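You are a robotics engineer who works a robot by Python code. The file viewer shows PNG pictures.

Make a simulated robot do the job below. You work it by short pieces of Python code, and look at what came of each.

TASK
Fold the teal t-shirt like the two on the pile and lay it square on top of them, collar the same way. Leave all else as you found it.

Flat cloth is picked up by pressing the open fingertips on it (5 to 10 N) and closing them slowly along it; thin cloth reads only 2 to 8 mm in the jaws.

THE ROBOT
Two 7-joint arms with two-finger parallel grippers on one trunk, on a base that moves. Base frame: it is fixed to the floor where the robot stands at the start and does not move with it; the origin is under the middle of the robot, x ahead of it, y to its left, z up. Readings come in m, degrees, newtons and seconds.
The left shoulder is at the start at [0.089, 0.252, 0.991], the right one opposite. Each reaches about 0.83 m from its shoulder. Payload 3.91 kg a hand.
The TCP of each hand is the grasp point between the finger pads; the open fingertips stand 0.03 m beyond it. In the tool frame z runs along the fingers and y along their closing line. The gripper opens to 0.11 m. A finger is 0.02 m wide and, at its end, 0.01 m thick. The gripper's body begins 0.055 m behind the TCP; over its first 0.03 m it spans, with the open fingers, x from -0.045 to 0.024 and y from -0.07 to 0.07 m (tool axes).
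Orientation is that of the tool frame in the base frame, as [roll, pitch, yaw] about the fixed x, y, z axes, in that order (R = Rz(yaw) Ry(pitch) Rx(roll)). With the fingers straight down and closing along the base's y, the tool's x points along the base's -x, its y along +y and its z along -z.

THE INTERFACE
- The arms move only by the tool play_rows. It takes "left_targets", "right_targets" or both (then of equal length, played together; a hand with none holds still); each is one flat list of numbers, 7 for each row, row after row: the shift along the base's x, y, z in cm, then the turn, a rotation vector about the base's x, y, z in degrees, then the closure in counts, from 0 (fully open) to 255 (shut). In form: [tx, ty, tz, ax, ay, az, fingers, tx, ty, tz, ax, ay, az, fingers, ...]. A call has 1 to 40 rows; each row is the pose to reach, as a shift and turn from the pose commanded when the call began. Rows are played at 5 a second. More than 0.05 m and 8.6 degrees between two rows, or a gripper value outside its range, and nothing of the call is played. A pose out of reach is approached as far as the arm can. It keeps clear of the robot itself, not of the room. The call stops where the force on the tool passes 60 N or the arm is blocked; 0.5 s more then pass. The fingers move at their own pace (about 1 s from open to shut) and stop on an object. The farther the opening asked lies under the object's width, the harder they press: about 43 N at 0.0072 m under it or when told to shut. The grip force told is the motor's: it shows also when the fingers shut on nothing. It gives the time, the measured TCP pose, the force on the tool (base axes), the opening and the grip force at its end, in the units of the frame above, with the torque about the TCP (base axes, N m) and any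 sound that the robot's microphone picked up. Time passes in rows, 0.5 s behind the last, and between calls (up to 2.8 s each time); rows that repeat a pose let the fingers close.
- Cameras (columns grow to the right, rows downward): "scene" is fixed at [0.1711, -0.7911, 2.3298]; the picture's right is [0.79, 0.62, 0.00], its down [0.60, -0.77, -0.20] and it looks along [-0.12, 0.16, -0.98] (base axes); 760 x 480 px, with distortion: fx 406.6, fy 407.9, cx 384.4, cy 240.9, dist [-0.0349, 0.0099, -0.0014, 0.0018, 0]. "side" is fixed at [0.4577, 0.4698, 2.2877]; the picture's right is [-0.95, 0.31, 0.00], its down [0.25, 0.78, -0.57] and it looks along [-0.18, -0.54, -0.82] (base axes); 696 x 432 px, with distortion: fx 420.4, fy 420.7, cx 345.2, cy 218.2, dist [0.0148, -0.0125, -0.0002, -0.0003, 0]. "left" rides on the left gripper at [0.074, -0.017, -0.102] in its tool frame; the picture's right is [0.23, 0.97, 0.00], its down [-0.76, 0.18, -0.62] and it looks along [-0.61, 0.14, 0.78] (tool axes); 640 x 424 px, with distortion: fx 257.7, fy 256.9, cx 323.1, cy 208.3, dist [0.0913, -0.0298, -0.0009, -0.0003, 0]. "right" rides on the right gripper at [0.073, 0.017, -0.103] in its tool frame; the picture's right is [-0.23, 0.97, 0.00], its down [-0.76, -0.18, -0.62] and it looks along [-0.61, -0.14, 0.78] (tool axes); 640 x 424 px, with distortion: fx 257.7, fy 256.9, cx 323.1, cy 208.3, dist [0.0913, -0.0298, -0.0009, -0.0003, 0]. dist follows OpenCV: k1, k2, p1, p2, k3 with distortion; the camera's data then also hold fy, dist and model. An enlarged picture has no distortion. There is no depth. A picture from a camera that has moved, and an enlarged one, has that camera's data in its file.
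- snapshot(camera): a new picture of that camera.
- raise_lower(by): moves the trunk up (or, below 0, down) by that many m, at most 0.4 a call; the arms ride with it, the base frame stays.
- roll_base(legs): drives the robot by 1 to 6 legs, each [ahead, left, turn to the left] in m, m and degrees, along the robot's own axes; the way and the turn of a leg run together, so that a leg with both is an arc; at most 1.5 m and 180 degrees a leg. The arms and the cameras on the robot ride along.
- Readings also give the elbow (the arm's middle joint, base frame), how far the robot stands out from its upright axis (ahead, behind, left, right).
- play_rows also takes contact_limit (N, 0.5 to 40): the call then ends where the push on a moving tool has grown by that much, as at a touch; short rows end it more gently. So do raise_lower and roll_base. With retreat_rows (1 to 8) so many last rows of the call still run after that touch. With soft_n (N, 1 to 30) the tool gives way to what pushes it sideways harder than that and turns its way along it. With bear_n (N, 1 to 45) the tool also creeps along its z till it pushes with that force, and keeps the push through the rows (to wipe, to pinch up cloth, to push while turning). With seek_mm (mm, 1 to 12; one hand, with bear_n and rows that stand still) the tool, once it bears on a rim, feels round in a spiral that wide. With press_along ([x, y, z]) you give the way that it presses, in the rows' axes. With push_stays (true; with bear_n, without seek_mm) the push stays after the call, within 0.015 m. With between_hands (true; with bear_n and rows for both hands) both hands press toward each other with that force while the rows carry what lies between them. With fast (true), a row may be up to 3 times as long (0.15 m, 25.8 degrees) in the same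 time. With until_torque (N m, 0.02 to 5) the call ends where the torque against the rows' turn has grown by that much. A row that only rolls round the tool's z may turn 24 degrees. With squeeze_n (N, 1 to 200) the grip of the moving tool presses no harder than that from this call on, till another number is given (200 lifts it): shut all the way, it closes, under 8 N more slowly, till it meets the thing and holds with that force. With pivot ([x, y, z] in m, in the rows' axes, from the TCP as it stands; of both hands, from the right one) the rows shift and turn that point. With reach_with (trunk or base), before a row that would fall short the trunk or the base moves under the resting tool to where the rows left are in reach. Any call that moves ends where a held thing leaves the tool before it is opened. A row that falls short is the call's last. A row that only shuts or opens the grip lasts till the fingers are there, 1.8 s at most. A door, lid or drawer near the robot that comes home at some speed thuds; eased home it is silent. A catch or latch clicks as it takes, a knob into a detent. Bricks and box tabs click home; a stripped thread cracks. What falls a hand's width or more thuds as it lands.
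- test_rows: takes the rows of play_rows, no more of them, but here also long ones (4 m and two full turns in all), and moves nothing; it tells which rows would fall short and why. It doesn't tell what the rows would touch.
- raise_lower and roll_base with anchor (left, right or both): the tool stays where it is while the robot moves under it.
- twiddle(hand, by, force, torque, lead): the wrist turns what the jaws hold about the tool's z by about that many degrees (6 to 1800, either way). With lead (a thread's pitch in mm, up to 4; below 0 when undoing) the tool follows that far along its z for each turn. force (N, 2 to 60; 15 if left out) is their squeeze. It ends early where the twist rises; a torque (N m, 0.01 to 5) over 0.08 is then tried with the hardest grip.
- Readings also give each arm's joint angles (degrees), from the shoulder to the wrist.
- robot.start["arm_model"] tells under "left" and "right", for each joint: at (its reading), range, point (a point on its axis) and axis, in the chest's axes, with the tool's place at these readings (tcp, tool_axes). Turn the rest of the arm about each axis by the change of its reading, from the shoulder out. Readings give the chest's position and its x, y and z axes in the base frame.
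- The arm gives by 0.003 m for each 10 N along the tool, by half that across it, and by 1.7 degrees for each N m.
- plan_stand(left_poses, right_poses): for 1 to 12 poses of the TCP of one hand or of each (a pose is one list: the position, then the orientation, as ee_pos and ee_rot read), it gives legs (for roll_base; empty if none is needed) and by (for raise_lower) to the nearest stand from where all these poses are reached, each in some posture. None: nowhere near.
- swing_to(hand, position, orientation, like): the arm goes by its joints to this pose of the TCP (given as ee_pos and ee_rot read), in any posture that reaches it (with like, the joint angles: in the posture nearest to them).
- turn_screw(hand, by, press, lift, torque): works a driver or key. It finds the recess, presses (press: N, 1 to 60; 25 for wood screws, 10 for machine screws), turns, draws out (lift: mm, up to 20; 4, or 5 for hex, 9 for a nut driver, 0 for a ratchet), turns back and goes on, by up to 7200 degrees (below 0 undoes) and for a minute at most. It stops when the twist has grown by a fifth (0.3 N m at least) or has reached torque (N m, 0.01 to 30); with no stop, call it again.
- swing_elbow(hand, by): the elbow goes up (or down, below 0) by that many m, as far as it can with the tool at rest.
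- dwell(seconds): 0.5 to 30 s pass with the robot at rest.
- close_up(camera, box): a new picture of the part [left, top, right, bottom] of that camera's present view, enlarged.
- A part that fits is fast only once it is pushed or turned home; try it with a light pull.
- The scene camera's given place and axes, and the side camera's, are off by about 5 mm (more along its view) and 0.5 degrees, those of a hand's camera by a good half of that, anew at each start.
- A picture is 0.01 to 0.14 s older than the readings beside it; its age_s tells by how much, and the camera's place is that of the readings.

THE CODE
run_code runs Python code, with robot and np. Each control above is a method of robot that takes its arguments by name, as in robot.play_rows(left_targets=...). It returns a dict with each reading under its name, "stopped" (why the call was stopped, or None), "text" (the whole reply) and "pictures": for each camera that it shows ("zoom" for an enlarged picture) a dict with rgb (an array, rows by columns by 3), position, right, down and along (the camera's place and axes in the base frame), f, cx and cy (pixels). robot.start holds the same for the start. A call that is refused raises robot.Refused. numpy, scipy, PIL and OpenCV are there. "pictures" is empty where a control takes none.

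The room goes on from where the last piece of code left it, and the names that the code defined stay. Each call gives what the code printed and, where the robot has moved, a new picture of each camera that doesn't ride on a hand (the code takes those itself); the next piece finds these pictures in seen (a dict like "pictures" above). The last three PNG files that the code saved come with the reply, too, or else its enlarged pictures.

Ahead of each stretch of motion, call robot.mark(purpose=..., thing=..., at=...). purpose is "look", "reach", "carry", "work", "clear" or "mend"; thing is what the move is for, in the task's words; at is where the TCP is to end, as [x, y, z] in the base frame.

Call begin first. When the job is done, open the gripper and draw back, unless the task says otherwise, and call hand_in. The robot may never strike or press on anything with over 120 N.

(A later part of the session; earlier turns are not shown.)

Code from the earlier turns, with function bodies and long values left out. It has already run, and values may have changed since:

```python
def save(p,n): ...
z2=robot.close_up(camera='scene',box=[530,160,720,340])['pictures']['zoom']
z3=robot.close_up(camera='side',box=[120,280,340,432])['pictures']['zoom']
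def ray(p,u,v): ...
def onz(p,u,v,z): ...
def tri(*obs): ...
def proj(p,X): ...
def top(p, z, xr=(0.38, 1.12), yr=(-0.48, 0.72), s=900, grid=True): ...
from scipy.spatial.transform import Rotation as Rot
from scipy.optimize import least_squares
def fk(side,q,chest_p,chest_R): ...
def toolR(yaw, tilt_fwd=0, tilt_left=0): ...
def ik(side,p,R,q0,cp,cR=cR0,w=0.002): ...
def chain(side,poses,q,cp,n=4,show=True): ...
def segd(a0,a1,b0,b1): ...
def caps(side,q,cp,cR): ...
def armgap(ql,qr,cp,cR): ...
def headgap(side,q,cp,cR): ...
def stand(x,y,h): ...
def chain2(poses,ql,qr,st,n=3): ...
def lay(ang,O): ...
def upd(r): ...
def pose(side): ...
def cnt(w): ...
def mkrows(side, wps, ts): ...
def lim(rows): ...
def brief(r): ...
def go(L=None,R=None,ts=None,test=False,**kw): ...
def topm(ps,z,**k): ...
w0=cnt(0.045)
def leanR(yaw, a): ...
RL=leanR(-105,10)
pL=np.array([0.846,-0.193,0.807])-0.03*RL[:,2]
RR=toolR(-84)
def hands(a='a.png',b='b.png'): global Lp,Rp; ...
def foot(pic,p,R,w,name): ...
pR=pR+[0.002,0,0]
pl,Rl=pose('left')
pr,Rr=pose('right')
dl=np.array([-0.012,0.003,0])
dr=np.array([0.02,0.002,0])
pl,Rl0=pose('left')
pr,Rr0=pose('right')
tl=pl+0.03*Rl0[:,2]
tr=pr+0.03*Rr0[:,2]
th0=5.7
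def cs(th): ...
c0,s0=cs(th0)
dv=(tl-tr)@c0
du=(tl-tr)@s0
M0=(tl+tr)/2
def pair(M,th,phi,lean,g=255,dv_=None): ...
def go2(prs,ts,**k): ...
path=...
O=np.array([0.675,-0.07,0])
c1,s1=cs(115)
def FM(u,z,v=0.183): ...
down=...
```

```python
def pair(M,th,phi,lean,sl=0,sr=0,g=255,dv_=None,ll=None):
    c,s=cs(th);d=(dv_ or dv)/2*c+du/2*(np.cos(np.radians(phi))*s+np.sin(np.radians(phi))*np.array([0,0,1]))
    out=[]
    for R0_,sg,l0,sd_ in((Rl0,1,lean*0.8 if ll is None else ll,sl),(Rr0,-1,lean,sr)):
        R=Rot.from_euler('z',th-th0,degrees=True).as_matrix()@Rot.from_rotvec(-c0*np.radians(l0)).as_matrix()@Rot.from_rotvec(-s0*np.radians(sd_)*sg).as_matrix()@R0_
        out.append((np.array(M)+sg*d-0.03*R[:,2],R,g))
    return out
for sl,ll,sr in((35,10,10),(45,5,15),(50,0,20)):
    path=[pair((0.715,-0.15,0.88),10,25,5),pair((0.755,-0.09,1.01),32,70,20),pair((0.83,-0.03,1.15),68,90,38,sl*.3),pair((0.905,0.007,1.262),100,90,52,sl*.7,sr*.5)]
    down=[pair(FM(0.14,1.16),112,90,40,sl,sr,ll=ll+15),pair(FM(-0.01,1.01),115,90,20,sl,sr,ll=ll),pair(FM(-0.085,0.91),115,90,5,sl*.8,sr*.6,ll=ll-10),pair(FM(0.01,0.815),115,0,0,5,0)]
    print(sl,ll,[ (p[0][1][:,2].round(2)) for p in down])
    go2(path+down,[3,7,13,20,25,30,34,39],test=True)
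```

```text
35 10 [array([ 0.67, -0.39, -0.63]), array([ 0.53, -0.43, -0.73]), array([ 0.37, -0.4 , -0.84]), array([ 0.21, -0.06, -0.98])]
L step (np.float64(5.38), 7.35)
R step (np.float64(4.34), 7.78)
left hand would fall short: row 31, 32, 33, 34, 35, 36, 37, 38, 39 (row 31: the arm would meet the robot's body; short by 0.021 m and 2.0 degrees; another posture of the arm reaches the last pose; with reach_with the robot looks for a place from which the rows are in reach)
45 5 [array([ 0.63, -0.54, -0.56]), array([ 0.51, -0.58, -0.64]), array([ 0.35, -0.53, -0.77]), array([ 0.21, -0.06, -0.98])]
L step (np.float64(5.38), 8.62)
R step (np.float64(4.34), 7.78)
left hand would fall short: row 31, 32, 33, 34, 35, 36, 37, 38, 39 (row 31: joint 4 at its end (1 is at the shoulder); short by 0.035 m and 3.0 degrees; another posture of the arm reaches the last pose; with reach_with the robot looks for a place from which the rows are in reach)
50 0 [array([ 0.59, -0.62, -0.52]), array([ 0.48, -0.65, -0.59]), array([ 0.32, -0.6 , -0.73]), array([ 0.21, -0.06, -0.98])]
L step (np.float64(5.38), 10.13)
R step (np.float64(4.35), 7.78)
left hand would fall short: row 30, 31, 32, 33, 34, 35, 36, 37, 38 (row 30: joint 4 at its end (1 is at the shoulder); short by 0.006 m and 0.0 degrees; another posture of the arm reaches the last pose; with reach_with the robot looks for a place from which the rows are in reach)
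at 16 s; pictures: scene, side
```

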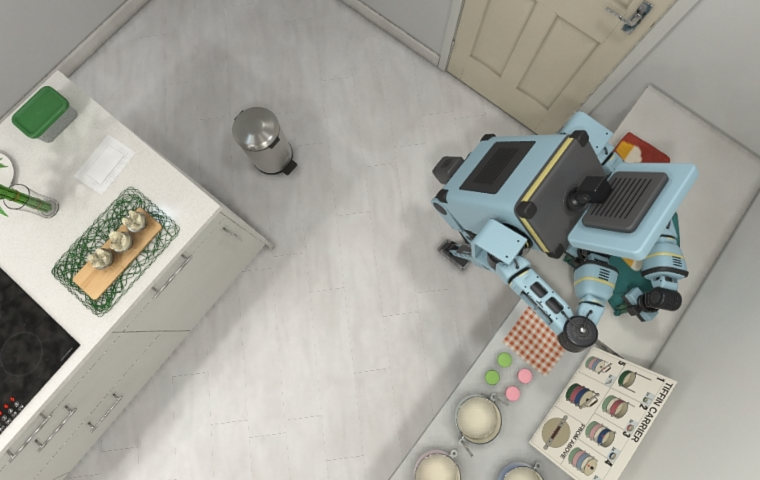

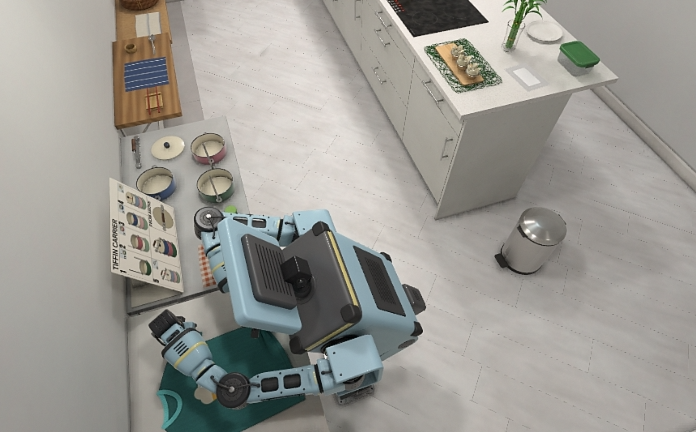

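```python
ANG=111;O=np.array([0.69,-0.065,0]);c1,s1=cs(ANG)
for sl,ll,sr in((35,0,10),(35,-12,10),(28,-20,10)):
    path=[pair((0.715,-0.15,0.88),10,25,5),pair((0.755,-0.09,1.01),32,70,20),pair((0.835,-0.03,1.15),68,90,38,sl*.3),pair((0.92,0.007,1.262),100,90,55,sl*.7,sr*.5)]
    down=[pair(FM(0.15,1.165),ANG-3,90,40,sl,sr,ll=ll+25),pair(FM(0.0,1.015),ANG,90,20,sl,sr,ll=ll+5),pair(FM(-0.075,0.91),ANG,90,5,sl*.7,sr*.6,ll=ll-10),pair(FM(0.01,0.815),ANG,0,0,5,0,ll=-10)]
    print(sl,ll,[ (p[0][0].round(2),p[0][1][:,2].round(2)) for p in down])
    go2(path+down,[3,7,13,20,25,30,34,39],test=True)
```

```text
35 0 [(array([0.79, 0.09, 1.22]), array([ 0.64, -0.44, -0.63])), (array([0.65, 0.03, 1.07]), array([ 0.44, -0.49, -0.75])), (array([0.58, 0.  , 0.97]), array([ 0.18, -0.43, -0.89])), (array([0.7 , 0.04, 0.84]), array([ 0.05, -0.14, -0.99]))]
L step (np.float64(5.38), 7.35)
R step (np.float64(4.36), 7.78)
left hand would fall short: row 34, 35, 36, 37, 38, 39 (row 34: the arm would meet the robot's body; short by 0.007 m and 1.0 degrees; another posture of the arm reaches the last pose; with reach_with the robot looks for a place from which the rows are in reach)
35 -12 [(array([0.79, 0.09, 1.22]), array([ 0.51, -0.48, -0.71])), (array([0.65, 0.03, 1.07]), array([ 0.28, -0.55, -0.79])), (array([0.59, 0.01, 0.97]), array([ 0.  , -0.5 , -0.87])), (array([0.7 , 0.04, 0.84]), array([ 0.05, -0.14, -0.99]))]
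L step (np.float64(5.38), 8.11)
R step (np.float64(4.36), 7.78)
every row is in reach
28 -20 [(array([0.79, 0.09, 1.22]), array([ 0.38, -0.42, -0.82])), (array([0.65, 0.03, 1.07]), array([ 0.13, -0.5 , -0.85])), (array([0.59, 0.  , 0.97]), array([-0.15, -0.47, -0.87])), (array([0.7 , 0.04, 0.84]), array([ 0.05, -0.14, -0.99]))]
L step (np.float64(5.38), 10.22)
R step (np.float64(4.36), 7.78)
every row is in reach
at 16 s; pictures: scene, side
```

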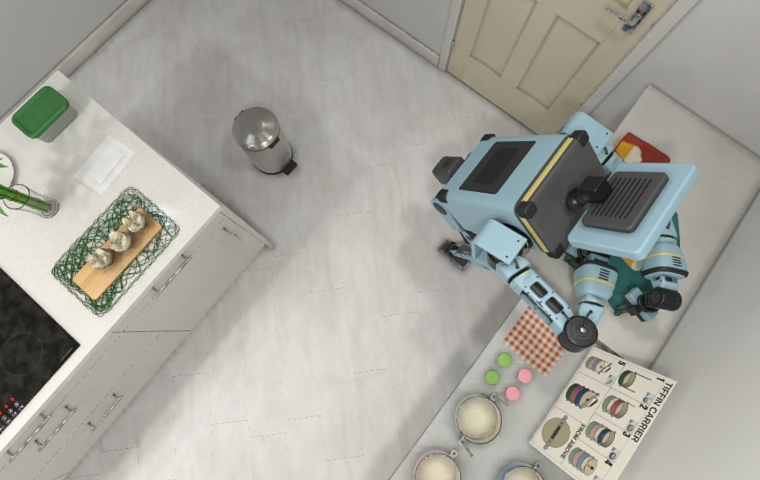

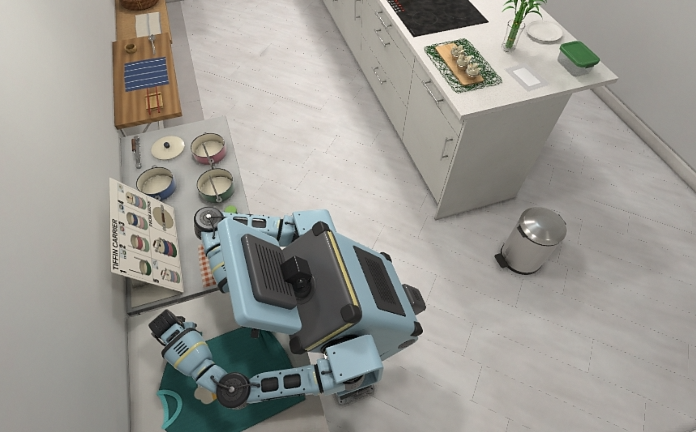

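```python
sl,ll,sr=35,-12,10
path=[pair((0.715,-0.15,0.88),10,25,5),pair((0.755,-0.09,1.01),32,70,20),pair((0.835,-0.03,1.15),68,90,38,sl*.3),pair((0.92,0.007,1.262),100,90,55,sl*.7,sr*.5)]
robot.mark(purpose='work',thing='teal t-shirt',at=path[-1][0][0].tolist())
r=go2(path,[5,11,19,28])
hands()
```

```text
L step (np.float64(3.65), 4.95)
R step (np.float64(2.68), 5.8)
stopped: None t 21.7
left [0.8738, 0.1401, 1.306] [-176.0, 58.9, 161.8] F [-1.0, -0.4, -0.2] w 0.0031 g 42.9 q [157.2, 34.1, -58.6, 67.9, 81.9, -87.0, 16.8]
right [0.9185, -0.1223, 1.244] [174.6, 54.6, -169.9] F [-0.5, -0.1, -0.5] w 0.0041 g 8.8 q [157.8, 7.9, -71.8, 58.2, -107.3, 80.8, -139.7]
   left joints allow a turn about the tool's z of: [180.0, -160.0]
   right joints allow a turn about the tool's z of: [330.0, -30.0]
   trunk travel left (down, up): [-0.25, 0.264]
   robot x, y, heading: [0.255, -0.1047, 0.6]
   chest position: [0.3278, -0.1047, 1.0033]
at 22 s; pictures: scene, side, a.png, b.png
```

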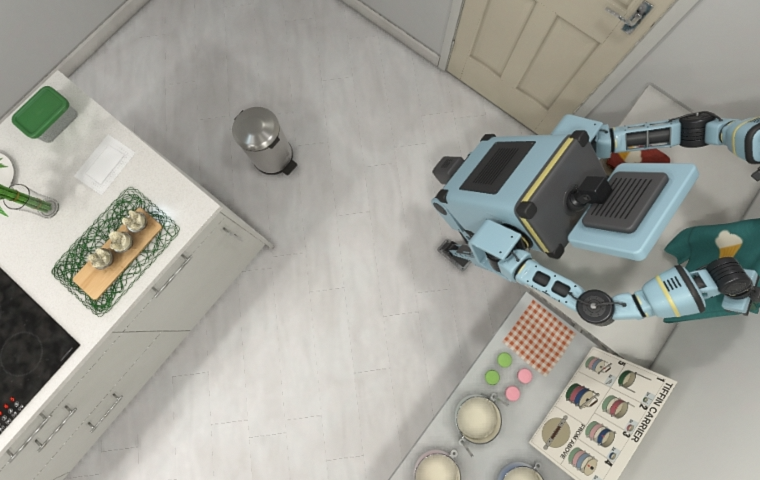

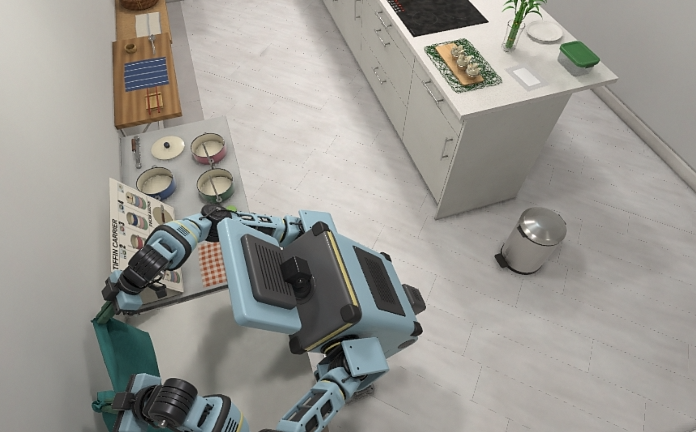

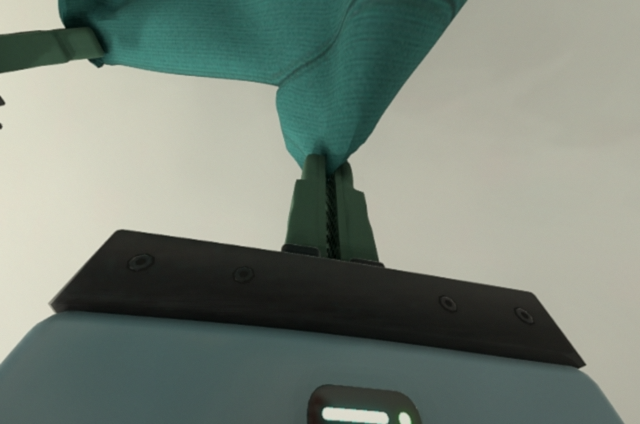

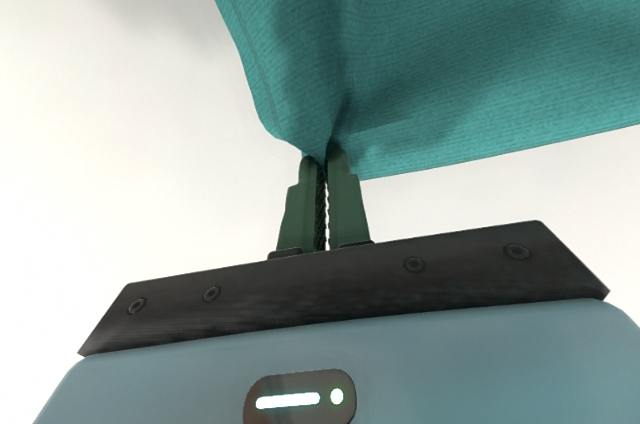

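```python
za=robot.close_up(camera='scene',box=[620,190,760,340])['pictures']['zoom']
zb=robot.close_up(camera='side',box=[70,300,220,432])['pictures']['zoom']
save(za,'a.png');save(zb,'b.png')
```

```text
at 24 s; pictures: a.png, b.png
```

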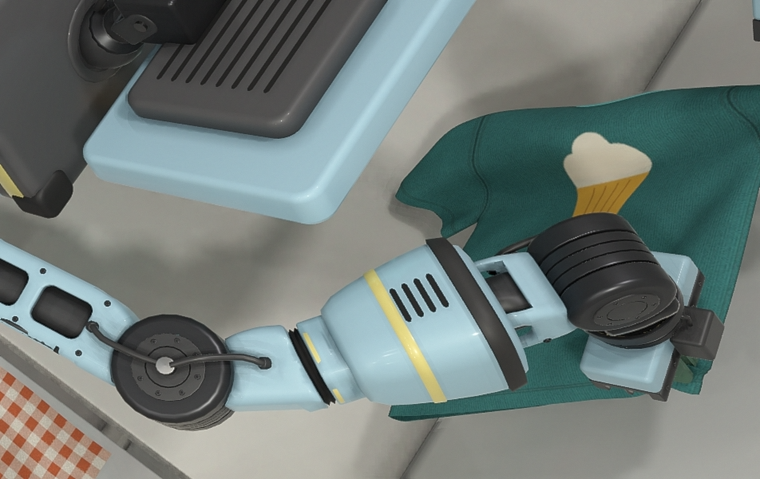

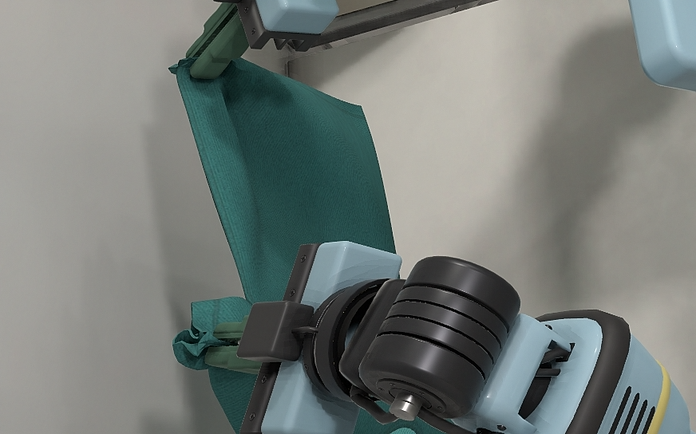

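```python
# rotate the fixed cameras a little so that they agree with points measured by the hand cameras
K={'hemL':(0.4905,0.1597,0.805),'hemR':(0.5242,-0.1679,0.805),'cuffin':(0.7739,-0.1799,0.806),'cuffout':(0.8665,-0.2251,0.806),'pit':(0.7827,-0.1429,0.806),'cup':(0.73,0.045,0.807)}
obs={'scene':[(z2,289,69,'hemL'),(z2,187,251,'hemR'),(z2,328,365,'cuffin'),(z2,369,433,'cuffout'),(z2,348,349,'pit'),(z2,385,224,'cup')],
     'side':[(z3,565,352,'hemL'),(z3,471,100,'hemR'),(z3,276,150,'cuffin'),(z3,194,139,'cuffout'),(z3,271,181,'pit'),(z3,339,319,'cup')]}
def fixp(p,x):
    q=dict(p);R=Rot.from_rotvec(x[:3]).as_matrix()
    for k in('right','down','along'):q[k]=R@np.array(p[k])
    q['position']=np.array(p['position'])+x[3:];return q
CAL={}
for cam,o in obs.items():
    f=lambda x:np.r_[np.concatenate([(onz(fixp(p,x),u,v,K[n][2])-K[n])[:2]/0.0015 for p,u,v,n in o]),x[:3]/0.008,x[3:]/0.006]
    rr=least_squares(f,np.zeros(6));CAL[cam]=rr.x;print(cam,rr.x,np.abs(f(rr.x)[:12]).max()*0.0015)
def zoom(cam,box):
    p=robot.close_up(camera=cam,box=box)['pictures']['zoom'];return fixp(p,CAL[cam]) if cam in CAL else p
A=fixp(za,CAL['scene']);B=fixp(zb,CAL['side'])
print('hem2',tri((A,391,419),(B,362,107)))
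for z in(0.803,0.82,0.84): print('tip',onz(A,396,197,z),'inner',onz(A,445,235,z))
```

```text
scene [ 0.0069 -0.0044  0.0084  0.0012  0.0057 -0.0032] 0.001776802426257884
side [ 0.0064  0.0002 -0.0047  0.0019 -0.0019 -0.0052] 0.001909986895595961
hem2 (array([ 0.9181, -0.1799,  0.936 ]), [0.0019, 0.0019])
tip [0.8611 0.1133 0.803 ] inner [0.9317 0.1097 0.803 ]
tip [0.8535 0.1033 0.82  ] inner [0.9233 0.0997 0.82  ]
tip [0.8444 0.0915 0.84  ] inner [0.9133 0.088  0.84  ]
at 24 s; pictures: none, as the robot has not moved
```

```python
ANG=111;O=np.array([0.635,-0.06,0]);c1,s1=cs(ANG)
def FM(u,z,v=0.18): return O+(v-0.22)*c1+u*s1+[0,0,z]
down=[pair(FM(0.268,0.803+0.423),103,90,53,28,7,ll=38),pair(FM(0.208,0.803+0.378),110,90,47,33,10,ll=25),pair(FM(0.145,0.803+0.312),113,90,38,35,10,ll=10),pair(FM(0.065,0.803+0.235),111,90,28,35,10,ll=-2)]
for p in down: print(p[0][0],p[1][0])
ts=[4,9,14,20]
go2(down,ts,test=True)
```

```text
[0.849  0.1311 1.276 ] [ 0.9054 -0.1319  1.2108]
[0.7811 0.1061 1.2337] [ 0.8678 -0.1524  1.1681]
[0.7205 0.0831 1.1701] [ 0.8189 -0.1722  1.1052]
[0.6548 0.0583 1.0945] [ 0.7438 -0.2005  1.031 ]
L step (np.float64(2.26), 3.29)
R step (np.float64(2.39), 2.6)
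every row is in reach
at 24 s; pictures: scene, side
```

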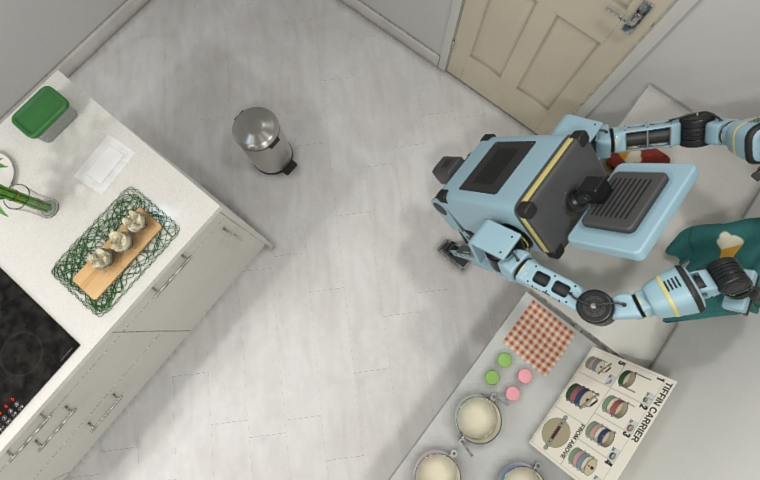

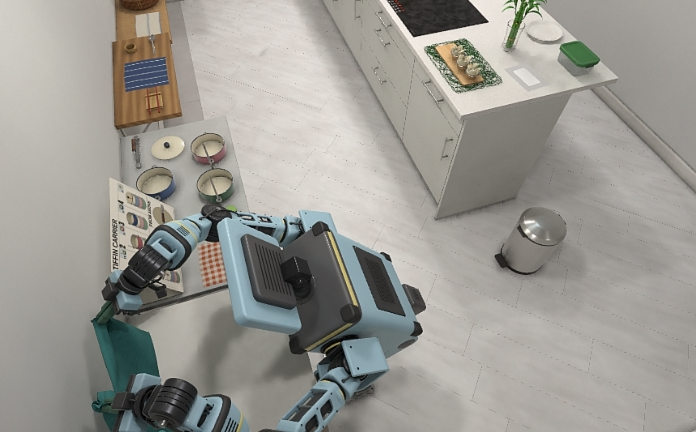

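```python
robot.mark(purpose='work',thing='teal t-shirt',at=down[-1][0][0].tolist())
r=go2(down[:2],[4,9])
za=zoom('scene',[620,190,760,340]);zb=zoom('side',[90,290,270,432])
save(za,'a.png');save(zb,'b.png')
```

```text
L step (np.float64(2.2), 3.79)
R step (np.float64(1.58), 2.96)
stopped: None t 26.0
left [0.7803, 0.1051, 1.2343] [-154.4, 44.3, -176.1] F [0.0, 0.2, -0.6] w 0.0031 g 42.7 q [152.1, 42.8, -55.3, 93.6, 92.7, -94.6, 50.3]
right [0.8678, -0.1531, 1.1691] [170.3, 47.2, -159.9] F [0.1, -1.1, -0.6] w 0.004 g 8.8 q [148.6, 22.9, -67.0, 82.2, -97.2, 81.9, -140.6]
   left joints allow a turn about the tool's z of: [220.0, -120.0]
   right joints allow a turn about the tool's z of: [330.0, -30.0]
   trunk travel left (down, up): [-0.25, 0.264]
   robot x, y, heading: [0.255, -0.1047, 0.6]
   chest position: [0.3279, -0.1046, 1.0029]
at 27 s; pictures: scene, side, a.png, b.png
```

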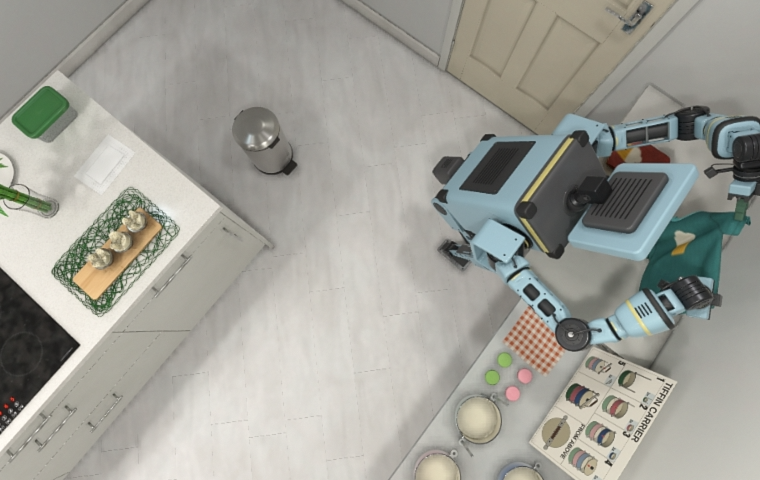

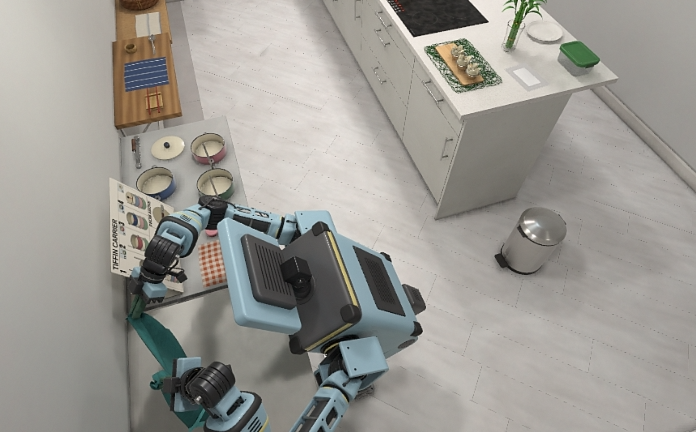

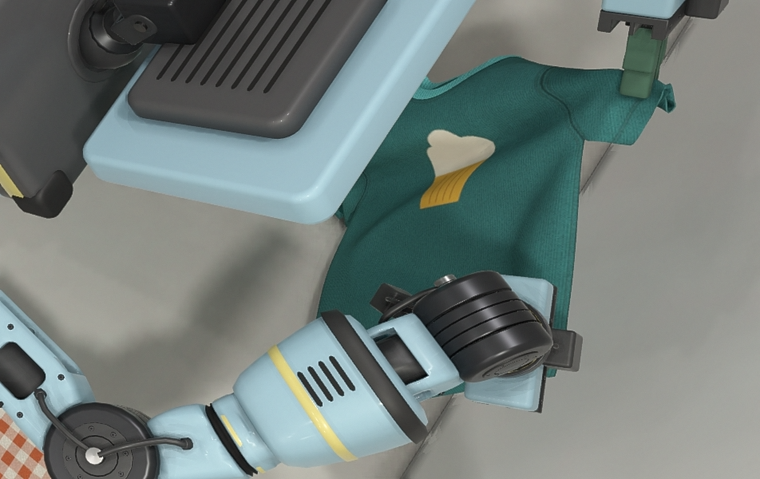

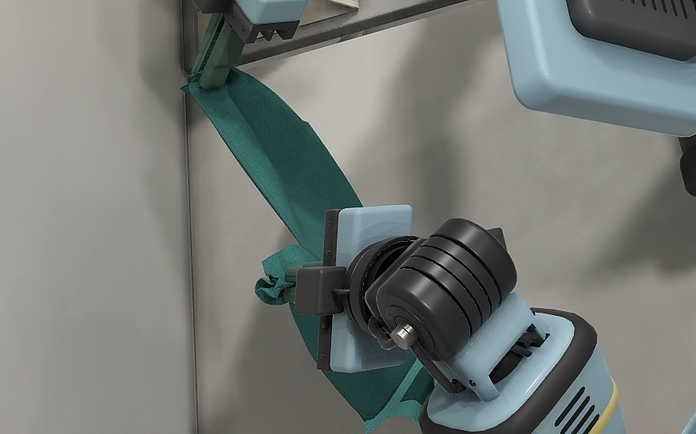

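```python
hands()
zc=zoom('scene',[630,225,690,285]);save(zc,'c.png')
for z in(0.803,0.82,0.85): print(onz(za,335,212,z),onz(za,345,228,z))
```

```text
[0.8122 0.0507 0.803 ] [0.8319 0.0412 0.803 ]
[0.8051 0.0413 0.82  ] [0.8245 0.032  0.82  ]
[0.7925 0.0249 0.85  ] [0.8116 0.0157 0.85  ]
at 29 s; pictures: a.png, b.png, c.png
```

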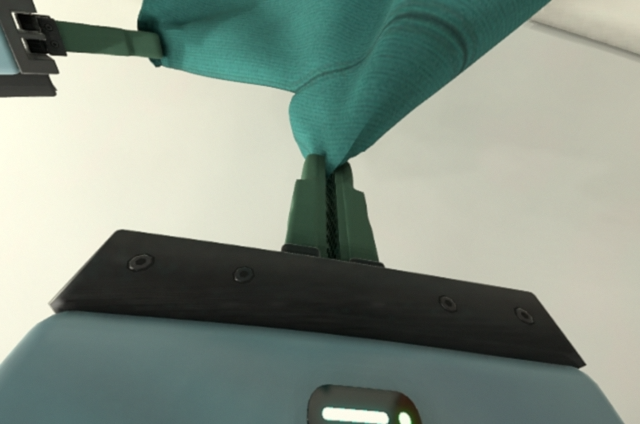

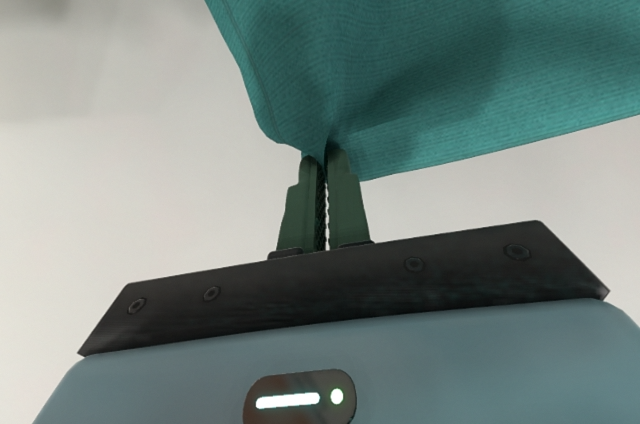

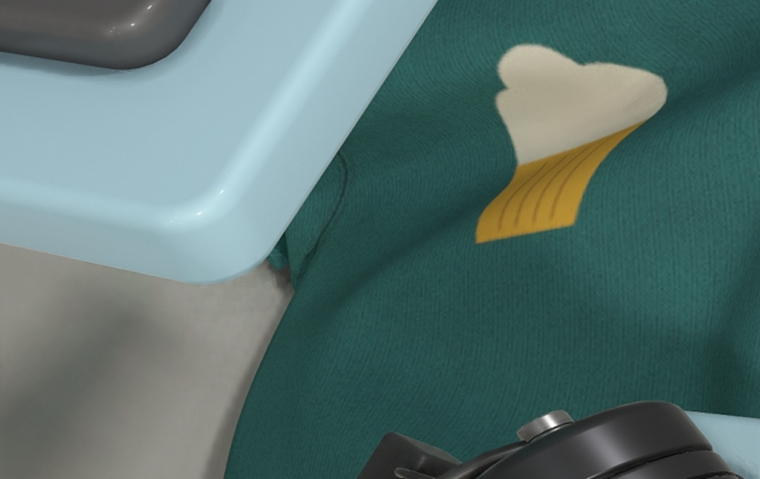

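```python
r=go2(down[2:],[5,11])
za=zoom('scene',[600,190,760,340]);zb=zoom('side',[110,290,290,432])
save(za,'a.png');save(zb,'b.png')
```

```text
L step (np.float64(2.38), 4.02)
R step (np.float64(2.39), 2.62)
stopped: None t 31.8
left [0.6564, 0.0585, 1.0929] [-144.8, 18.3, -170.5] F [0.0, 0.3, -0.4] w 0.0031 g 42.8 q [139.4, 54.0, -51.5, 124.4, 112.1, -87.5, 83.7]
right [0.7456, -0.2003, 1.0289] [169.9, 27.5, -158.9] F [0.6, 0.4, -0.3] w 0.004 g 8.4 q [139.0, 37.6, -67.0, 113.8, -85.4, 90.3, -123.9]
   left joints allow a turn about the tool's z of: [260.0, -90.0]
   right joints allow a turn about the tool's z of: [300.0, -40.0]
   trunk travel left (down, up): [-0.25, 0.264]
   robot x, y, heading: [0.255, -0.1047, 0.6]
   chest position: [0.3277, -0.1046, 1.0029]
at 32 s; pictures: scene, side, a.png, b.png
```

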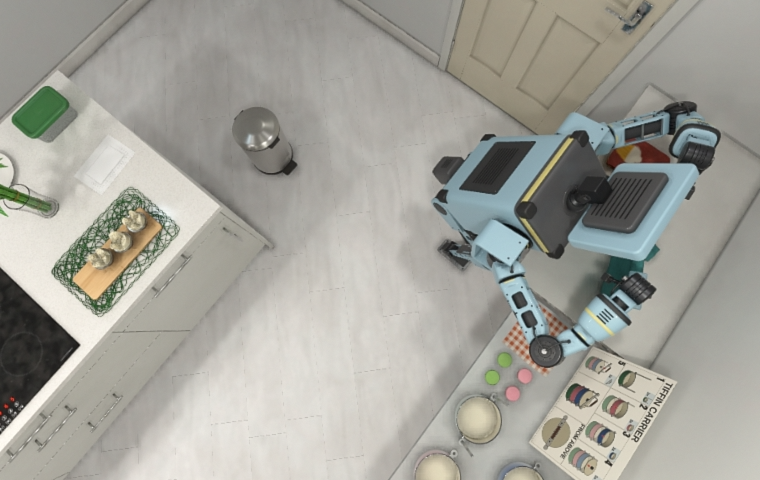

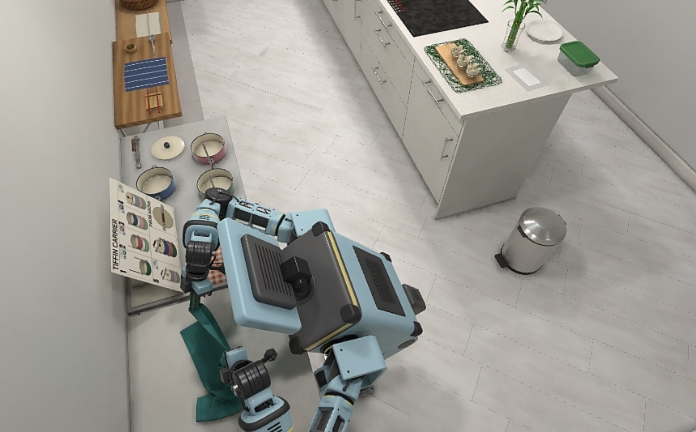

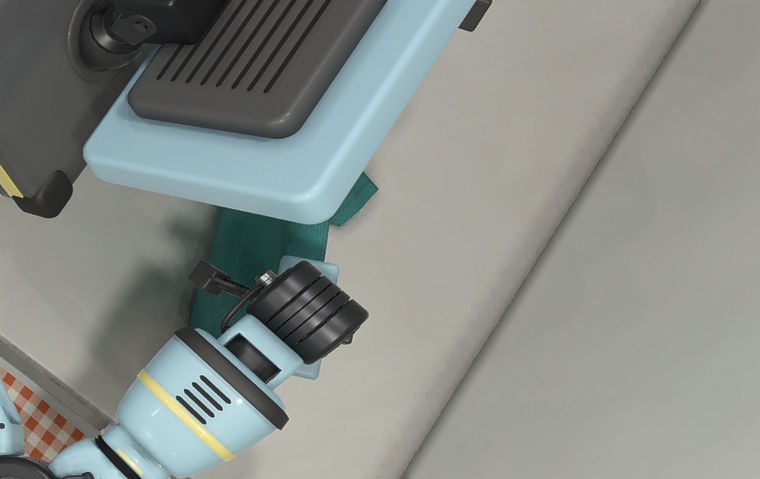

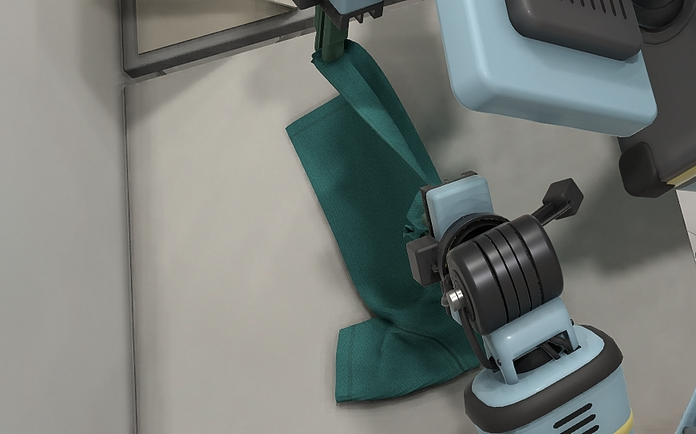

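```python
def uv(p): 
    d=np.array(p)-O;return np.array([d@s1,d@c1+0.22])
for n,q in dict(hem2=(286,128),hemmid=(338,96),side=(345,265),pit=(375,318),cin=(338,329),cout=(335,403),sh=(470,370)).items():
    p=onz(zb,*q,0.806);print(n,p,uv(p))
top(zb,0.806,(0.45,1.0),(-0.35,0.3),1300).save('a.png')
hands('b.png','c.png')
```

```text
hem2 [ 0.8567 -0.21    0.806 ] [0.1532 0.0005]
hemmid [ 0.7941 -0.2304  0.806 ] [0.0875 0.0039]
side [ 0.8106 -0.032   0.806 ] [0.1739 0.1832]
pit [0.7868 0.0338 0.806 ] [0.1753 0.2532]
cin [0.8261 0.0327 0.806 ] [0.2116 0.238 ]
cout [0.8379 0.105  0.806 ] [0.2486 0.3013]
sh [0.6986 0.1173 0.806 ] [0.1229 0.3627]
at 32 s; pictures: a.png, b.png, c.png
```

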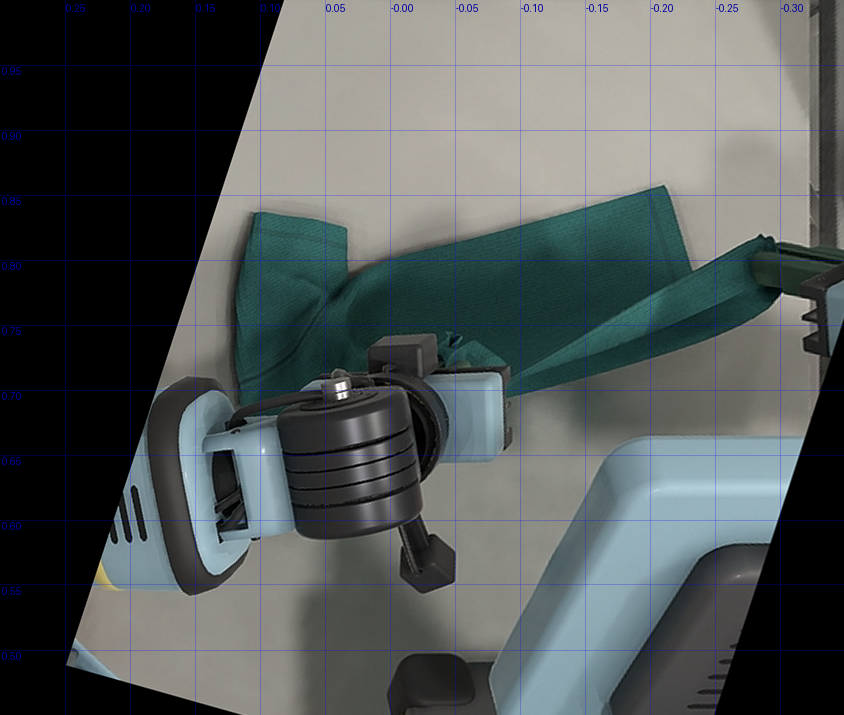

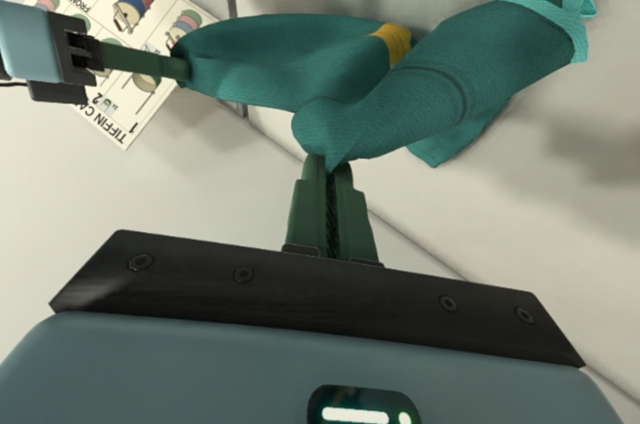

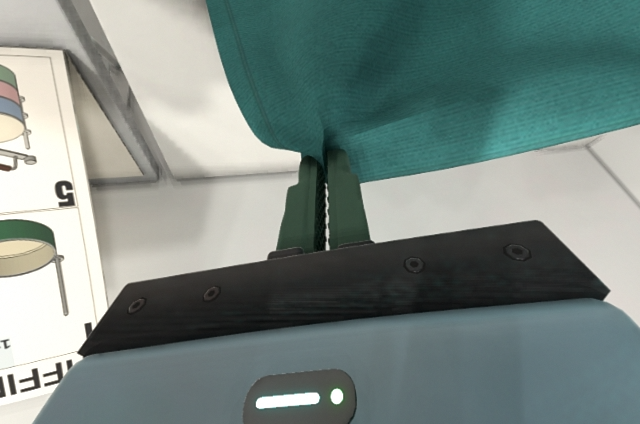

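```python
r=upd(robot.roll_base(legs=[[-0.085,-0.05,-0.6]],anchor='both'));brief(r)
ANG=106.5;O=np.array([0.636,-0.045,0]);c1,s1=cs(ANG)
def FM(u,z,v=0.183): return O+(v-0.22)*c1+u*s1+[0,0,z]
d2=[pair(FM(-0.02,0.803+0.165),ANG+1,90,18,20,5,ll=-5),pair(FM(-0.085,0.803+0.108),ANG,90,10,10,0,ll=-10)]
for p in d2: print(p[0][0],p[1][0])
go2(d2,[6,12],test=True)
```

```text
stopped: None t 34.7
left [0.6586, 0.0589, 1.0948] [-145.2, 18.3, -170.6] F [-0.1, 0.1, -0.6] w 0.0031 g 42.5 q [134.1, 55.4, -52.4, 109.7, 108.2, -90.3, 66.3]
right [0.7473, -0.2018, 1.0278] [169.8, 27.7, -159.0] F [0.1, 0.1, 0.9] w 0.004 g 8.8 q [138.3, 24.6, -71.3, 92.4, -91.1, 86.9, -134.0]
   trunk travel left (down, up): [-0.252, 0.263]
   robot x, y, heading: [0.1682, -0.1527, -0.4]
   chest position: [0.2445, -0.1569, 1.0047]
[0.5838 0.0435 1.0286] [ 0.657  -0.2105  0.9633]
[0.5277 0.0218 0.9734] [ 0.5956 -0.2258  0.9074]
L step (np.float64(2.23), 3.46)
R step (np.float64(2.46), 2.71)
every row is in reach
at 35 s; pictures: scene, side
```

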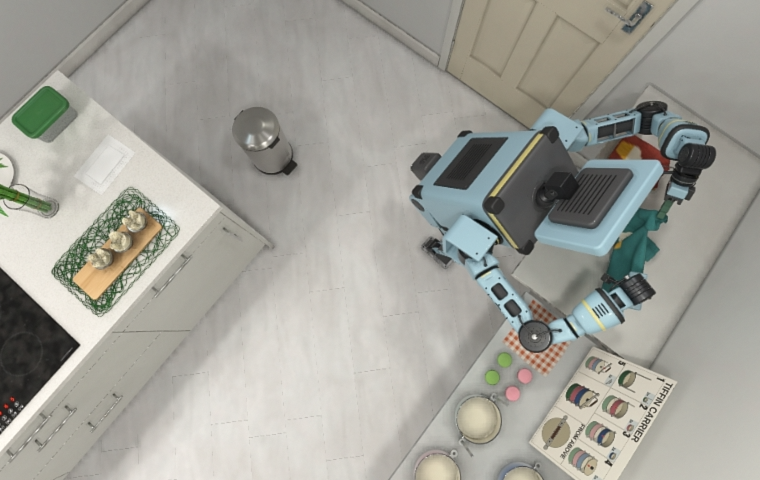

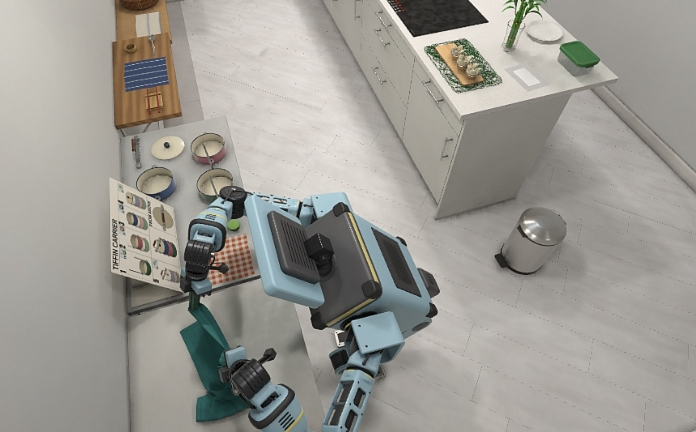

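```python
d2=[pair(FM(-0.02,0.803+0.165),ANG+1,90,18,20,5,ll=-5),pair(FM(-0.095,0.803+0.105),ANG,90,10,10,0,ll=-10)]
robot.mark(purpose='work',thing='teal t-shirt',at=d2[-1][0][0].tolist())
r=go2(d2,[6,12])
def views(xr=(0.42,1.0),yr=(-0.35,0.3),z=0.806,s=1100,name='a.png'):
    global za,zb
    za=zoom('scene',[530,160,720,345]);zb=zoom('side',[120,270,340,432])
    topm([za,zb],z,xr=xr,yr=yr,s=s).save(name)
views();hands('b.png','c.png')
```

```text
L step (np.float64(2.21), 3.46)
R step (np.float64(2.45), 2.71)
stopped: None t 38.1
left [0.5178, 0.0207, 0.9691] [-167.2, 4.0, 177.8] F [0.5, -0.2, 0.3] w 0.0031 g 43.5 q [132.8, 53.3, -60.3, 136.3, 116.1, -97.2, 86.3]
right [0.5854, -0.2301, 0.9038] [179.7, 9.8, -163.3] F [0.3, 0.7, 0.3] w 0.004 g 8.5 q [133.9, 28.8, -79.2, 124.0, -85.7, 96.0, -101.4]
   left joints allow a turn about the tool's z of: [260.0, -90.0]
   right joints allow a turn about the tool's z of: [270.0, -70.0]
   trunk travel left (down, up): [-0.252, 0.263]
   robot x, y, heading: [0.1684, -0.1525, -0.4]
   chest position: [0.2444, -0.1563, 1.0049]
at 38 s; pictures: scene, side, a.png, b.png, c.png
```

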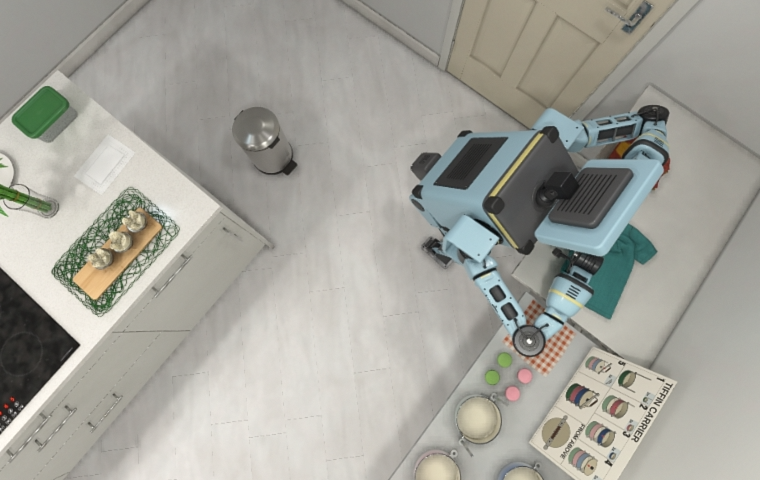

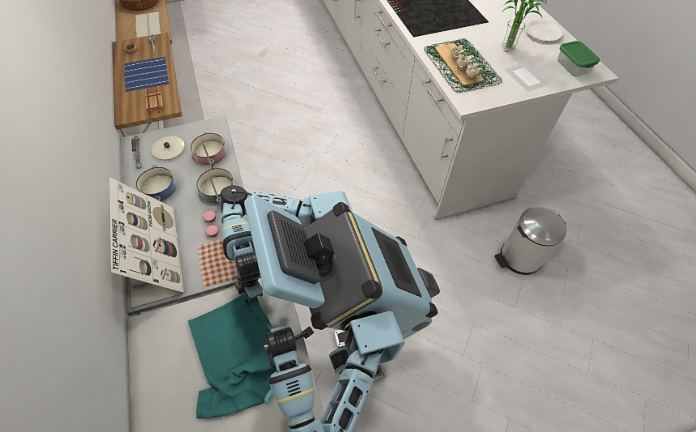

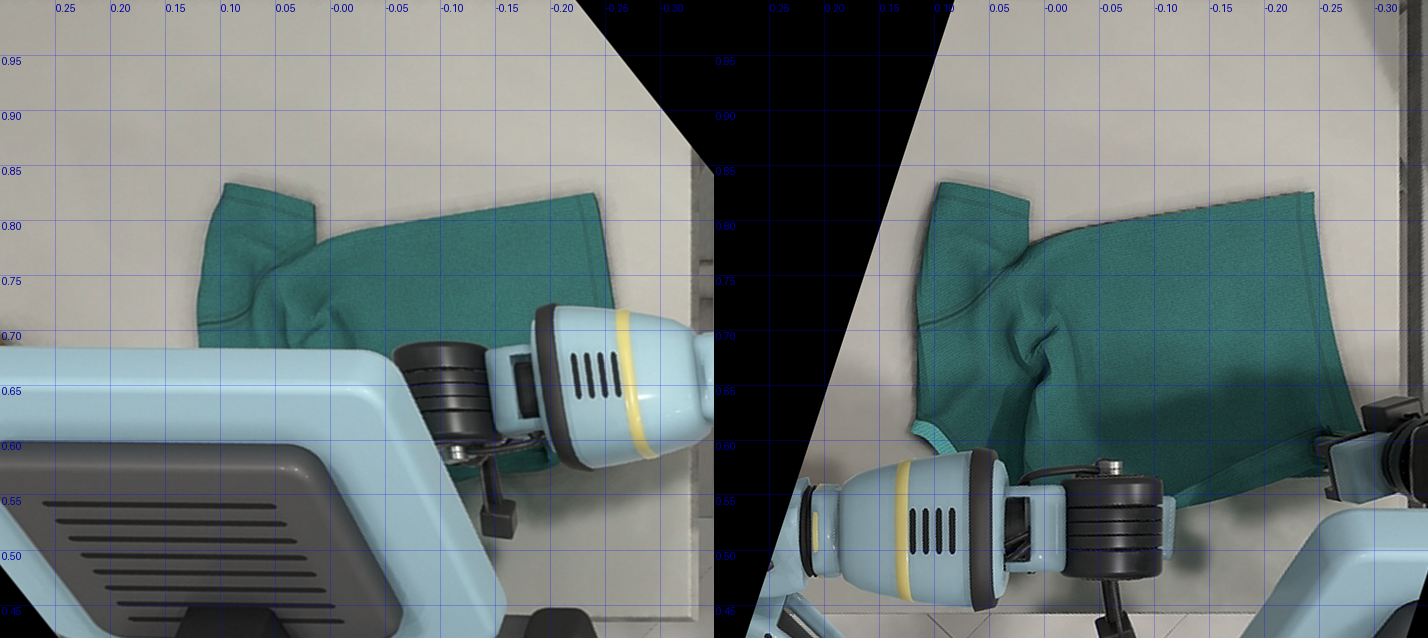

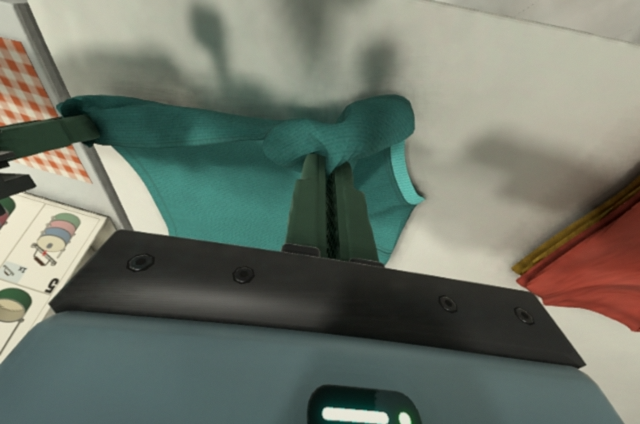

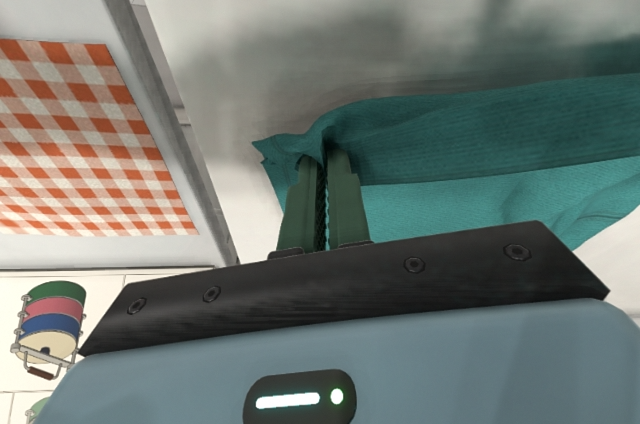

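```python
zl=zoom('left',[230,70,470,270]);save(zl,'a.png')
zs=zoom('side',[180,330,300,425]);save(zs,'b.png')
top(Lp,0.806,(0.4,0.8),(-0.2,0.35),1500).save('c.png')
print('neck far',onz(Lp,424,200,0.806),uv(onz(Lp,424,200,0.806)))
```

```text
neck far [0.6113 0.1203 0.806 ] [0.0233 0.3855]
at 38 s; pictures: a.png, b.png, c.png
```

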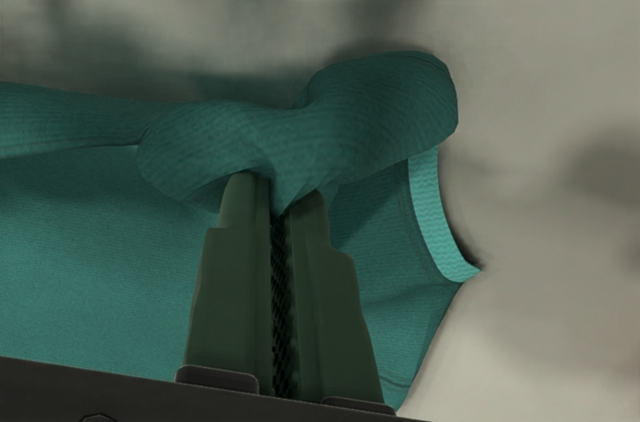

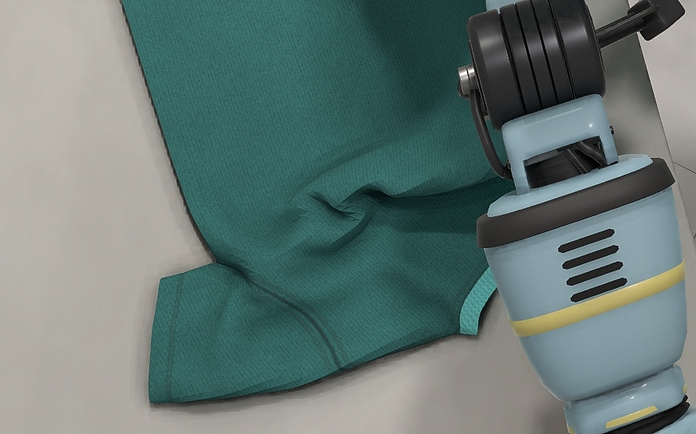

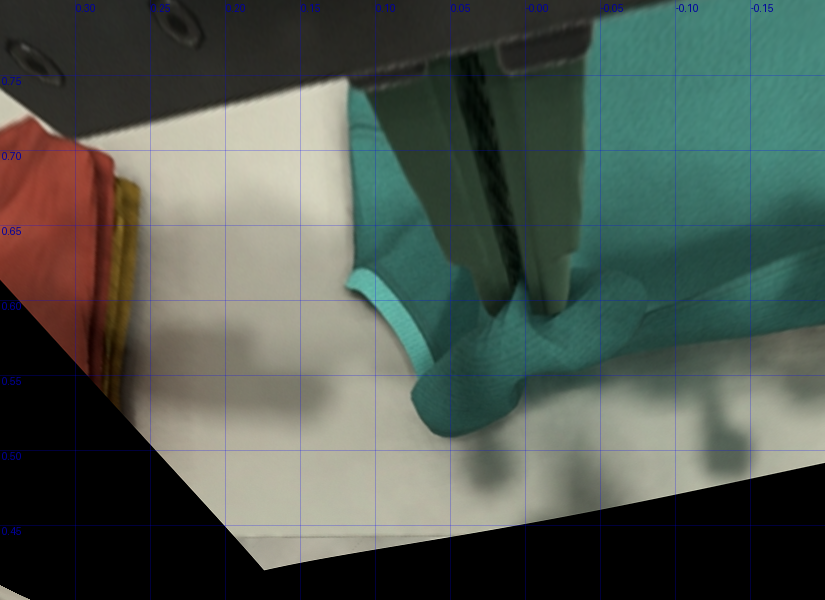

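```python
ANG=99.5;O=np.array([0.627,-0.053,0]);c1,s1=cs(ANG);ZT=0.802
def Fp(u,v,h): return O+(v-0.22)*c1+u*s1+[0,0,ZT+h]
def tipw(p,R,g): return (np.array(p)-0.03*R[:,2],R,g)
Rz=lambda a:Rot.from_euler('z',a,degrees=True).as_matrix()
RlE=Rz(ANG+4-th0)@Rl0;RrE=toolR(ANG-90)
_,Rlc=pose('left');_,Rrc=pose('right')
def mid(Ra,Rb,t): return Rot.from_rotvec(Rot.from_matrix(Rb@Ra.T).as_rotvec()*t).as_matrix()@Ra
Lw=[tipw(Fp(-0.055,0.312,0.095),mid(Rlc,RlE,.4),255),tipw(Fp(0.0,0.318,0.045),mid(Rlc,RlE,.8),255),tipw(Fp(0.028,0.32,0.018),RlE,255)]
Rw=[tipw(Fp(-0.065,0.056,0.042),mid(Rrc,RrE,.4),255),tipw(Fp(-0.045,0.057,0.024),mid(Rrc,RrE,.8),255),tipw(Fp(-0.033,0.057,0.011),RrE,255)]
robot.mark(purpose='work',thing='teal t-shirt',at=Lw[-1][0].tolist())
r=go(Lw,Rw,[4,8,12])
views();hands('b.png','c.png')
```

```text
L step (np.float64(2.02), 1.92)
R step (np.float64(1.0), 1.6)
stopped: None t 41.2
left [0.6336, 0.0495, 0.8498] [179.9, 10.3, 172.6] F [0.0, -1.0, -0.4] w 0.0031 g 42.4 q [119.3, 51.2, -73.7, 126.4, 83.4, -97.4, 66.1]
right [0.6219, -0.2185, 0.8446] [-179.9, -0.1, -170.5] F [-0.7, -0.4, 0.5] w 0.004 g 8.8 q [127.3, 24.5, -84.2, 110.9, -86.7, 95.6, -103.2]
   left joints allow a turn about the tool's z of: [240.0, -100.0]
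   right joints allow a turn about the tool's z of: [290.0, -60.0]
   trunk travel left (down, up): [-0.252, 0.263]
   robot x, y, heading: [0.1684, -0.1525, -0.4]
   chest position: [0.2442, -0.1564, 1.005]
at 41 s; pictures: scene, side, a.png, b.png, c.png
```

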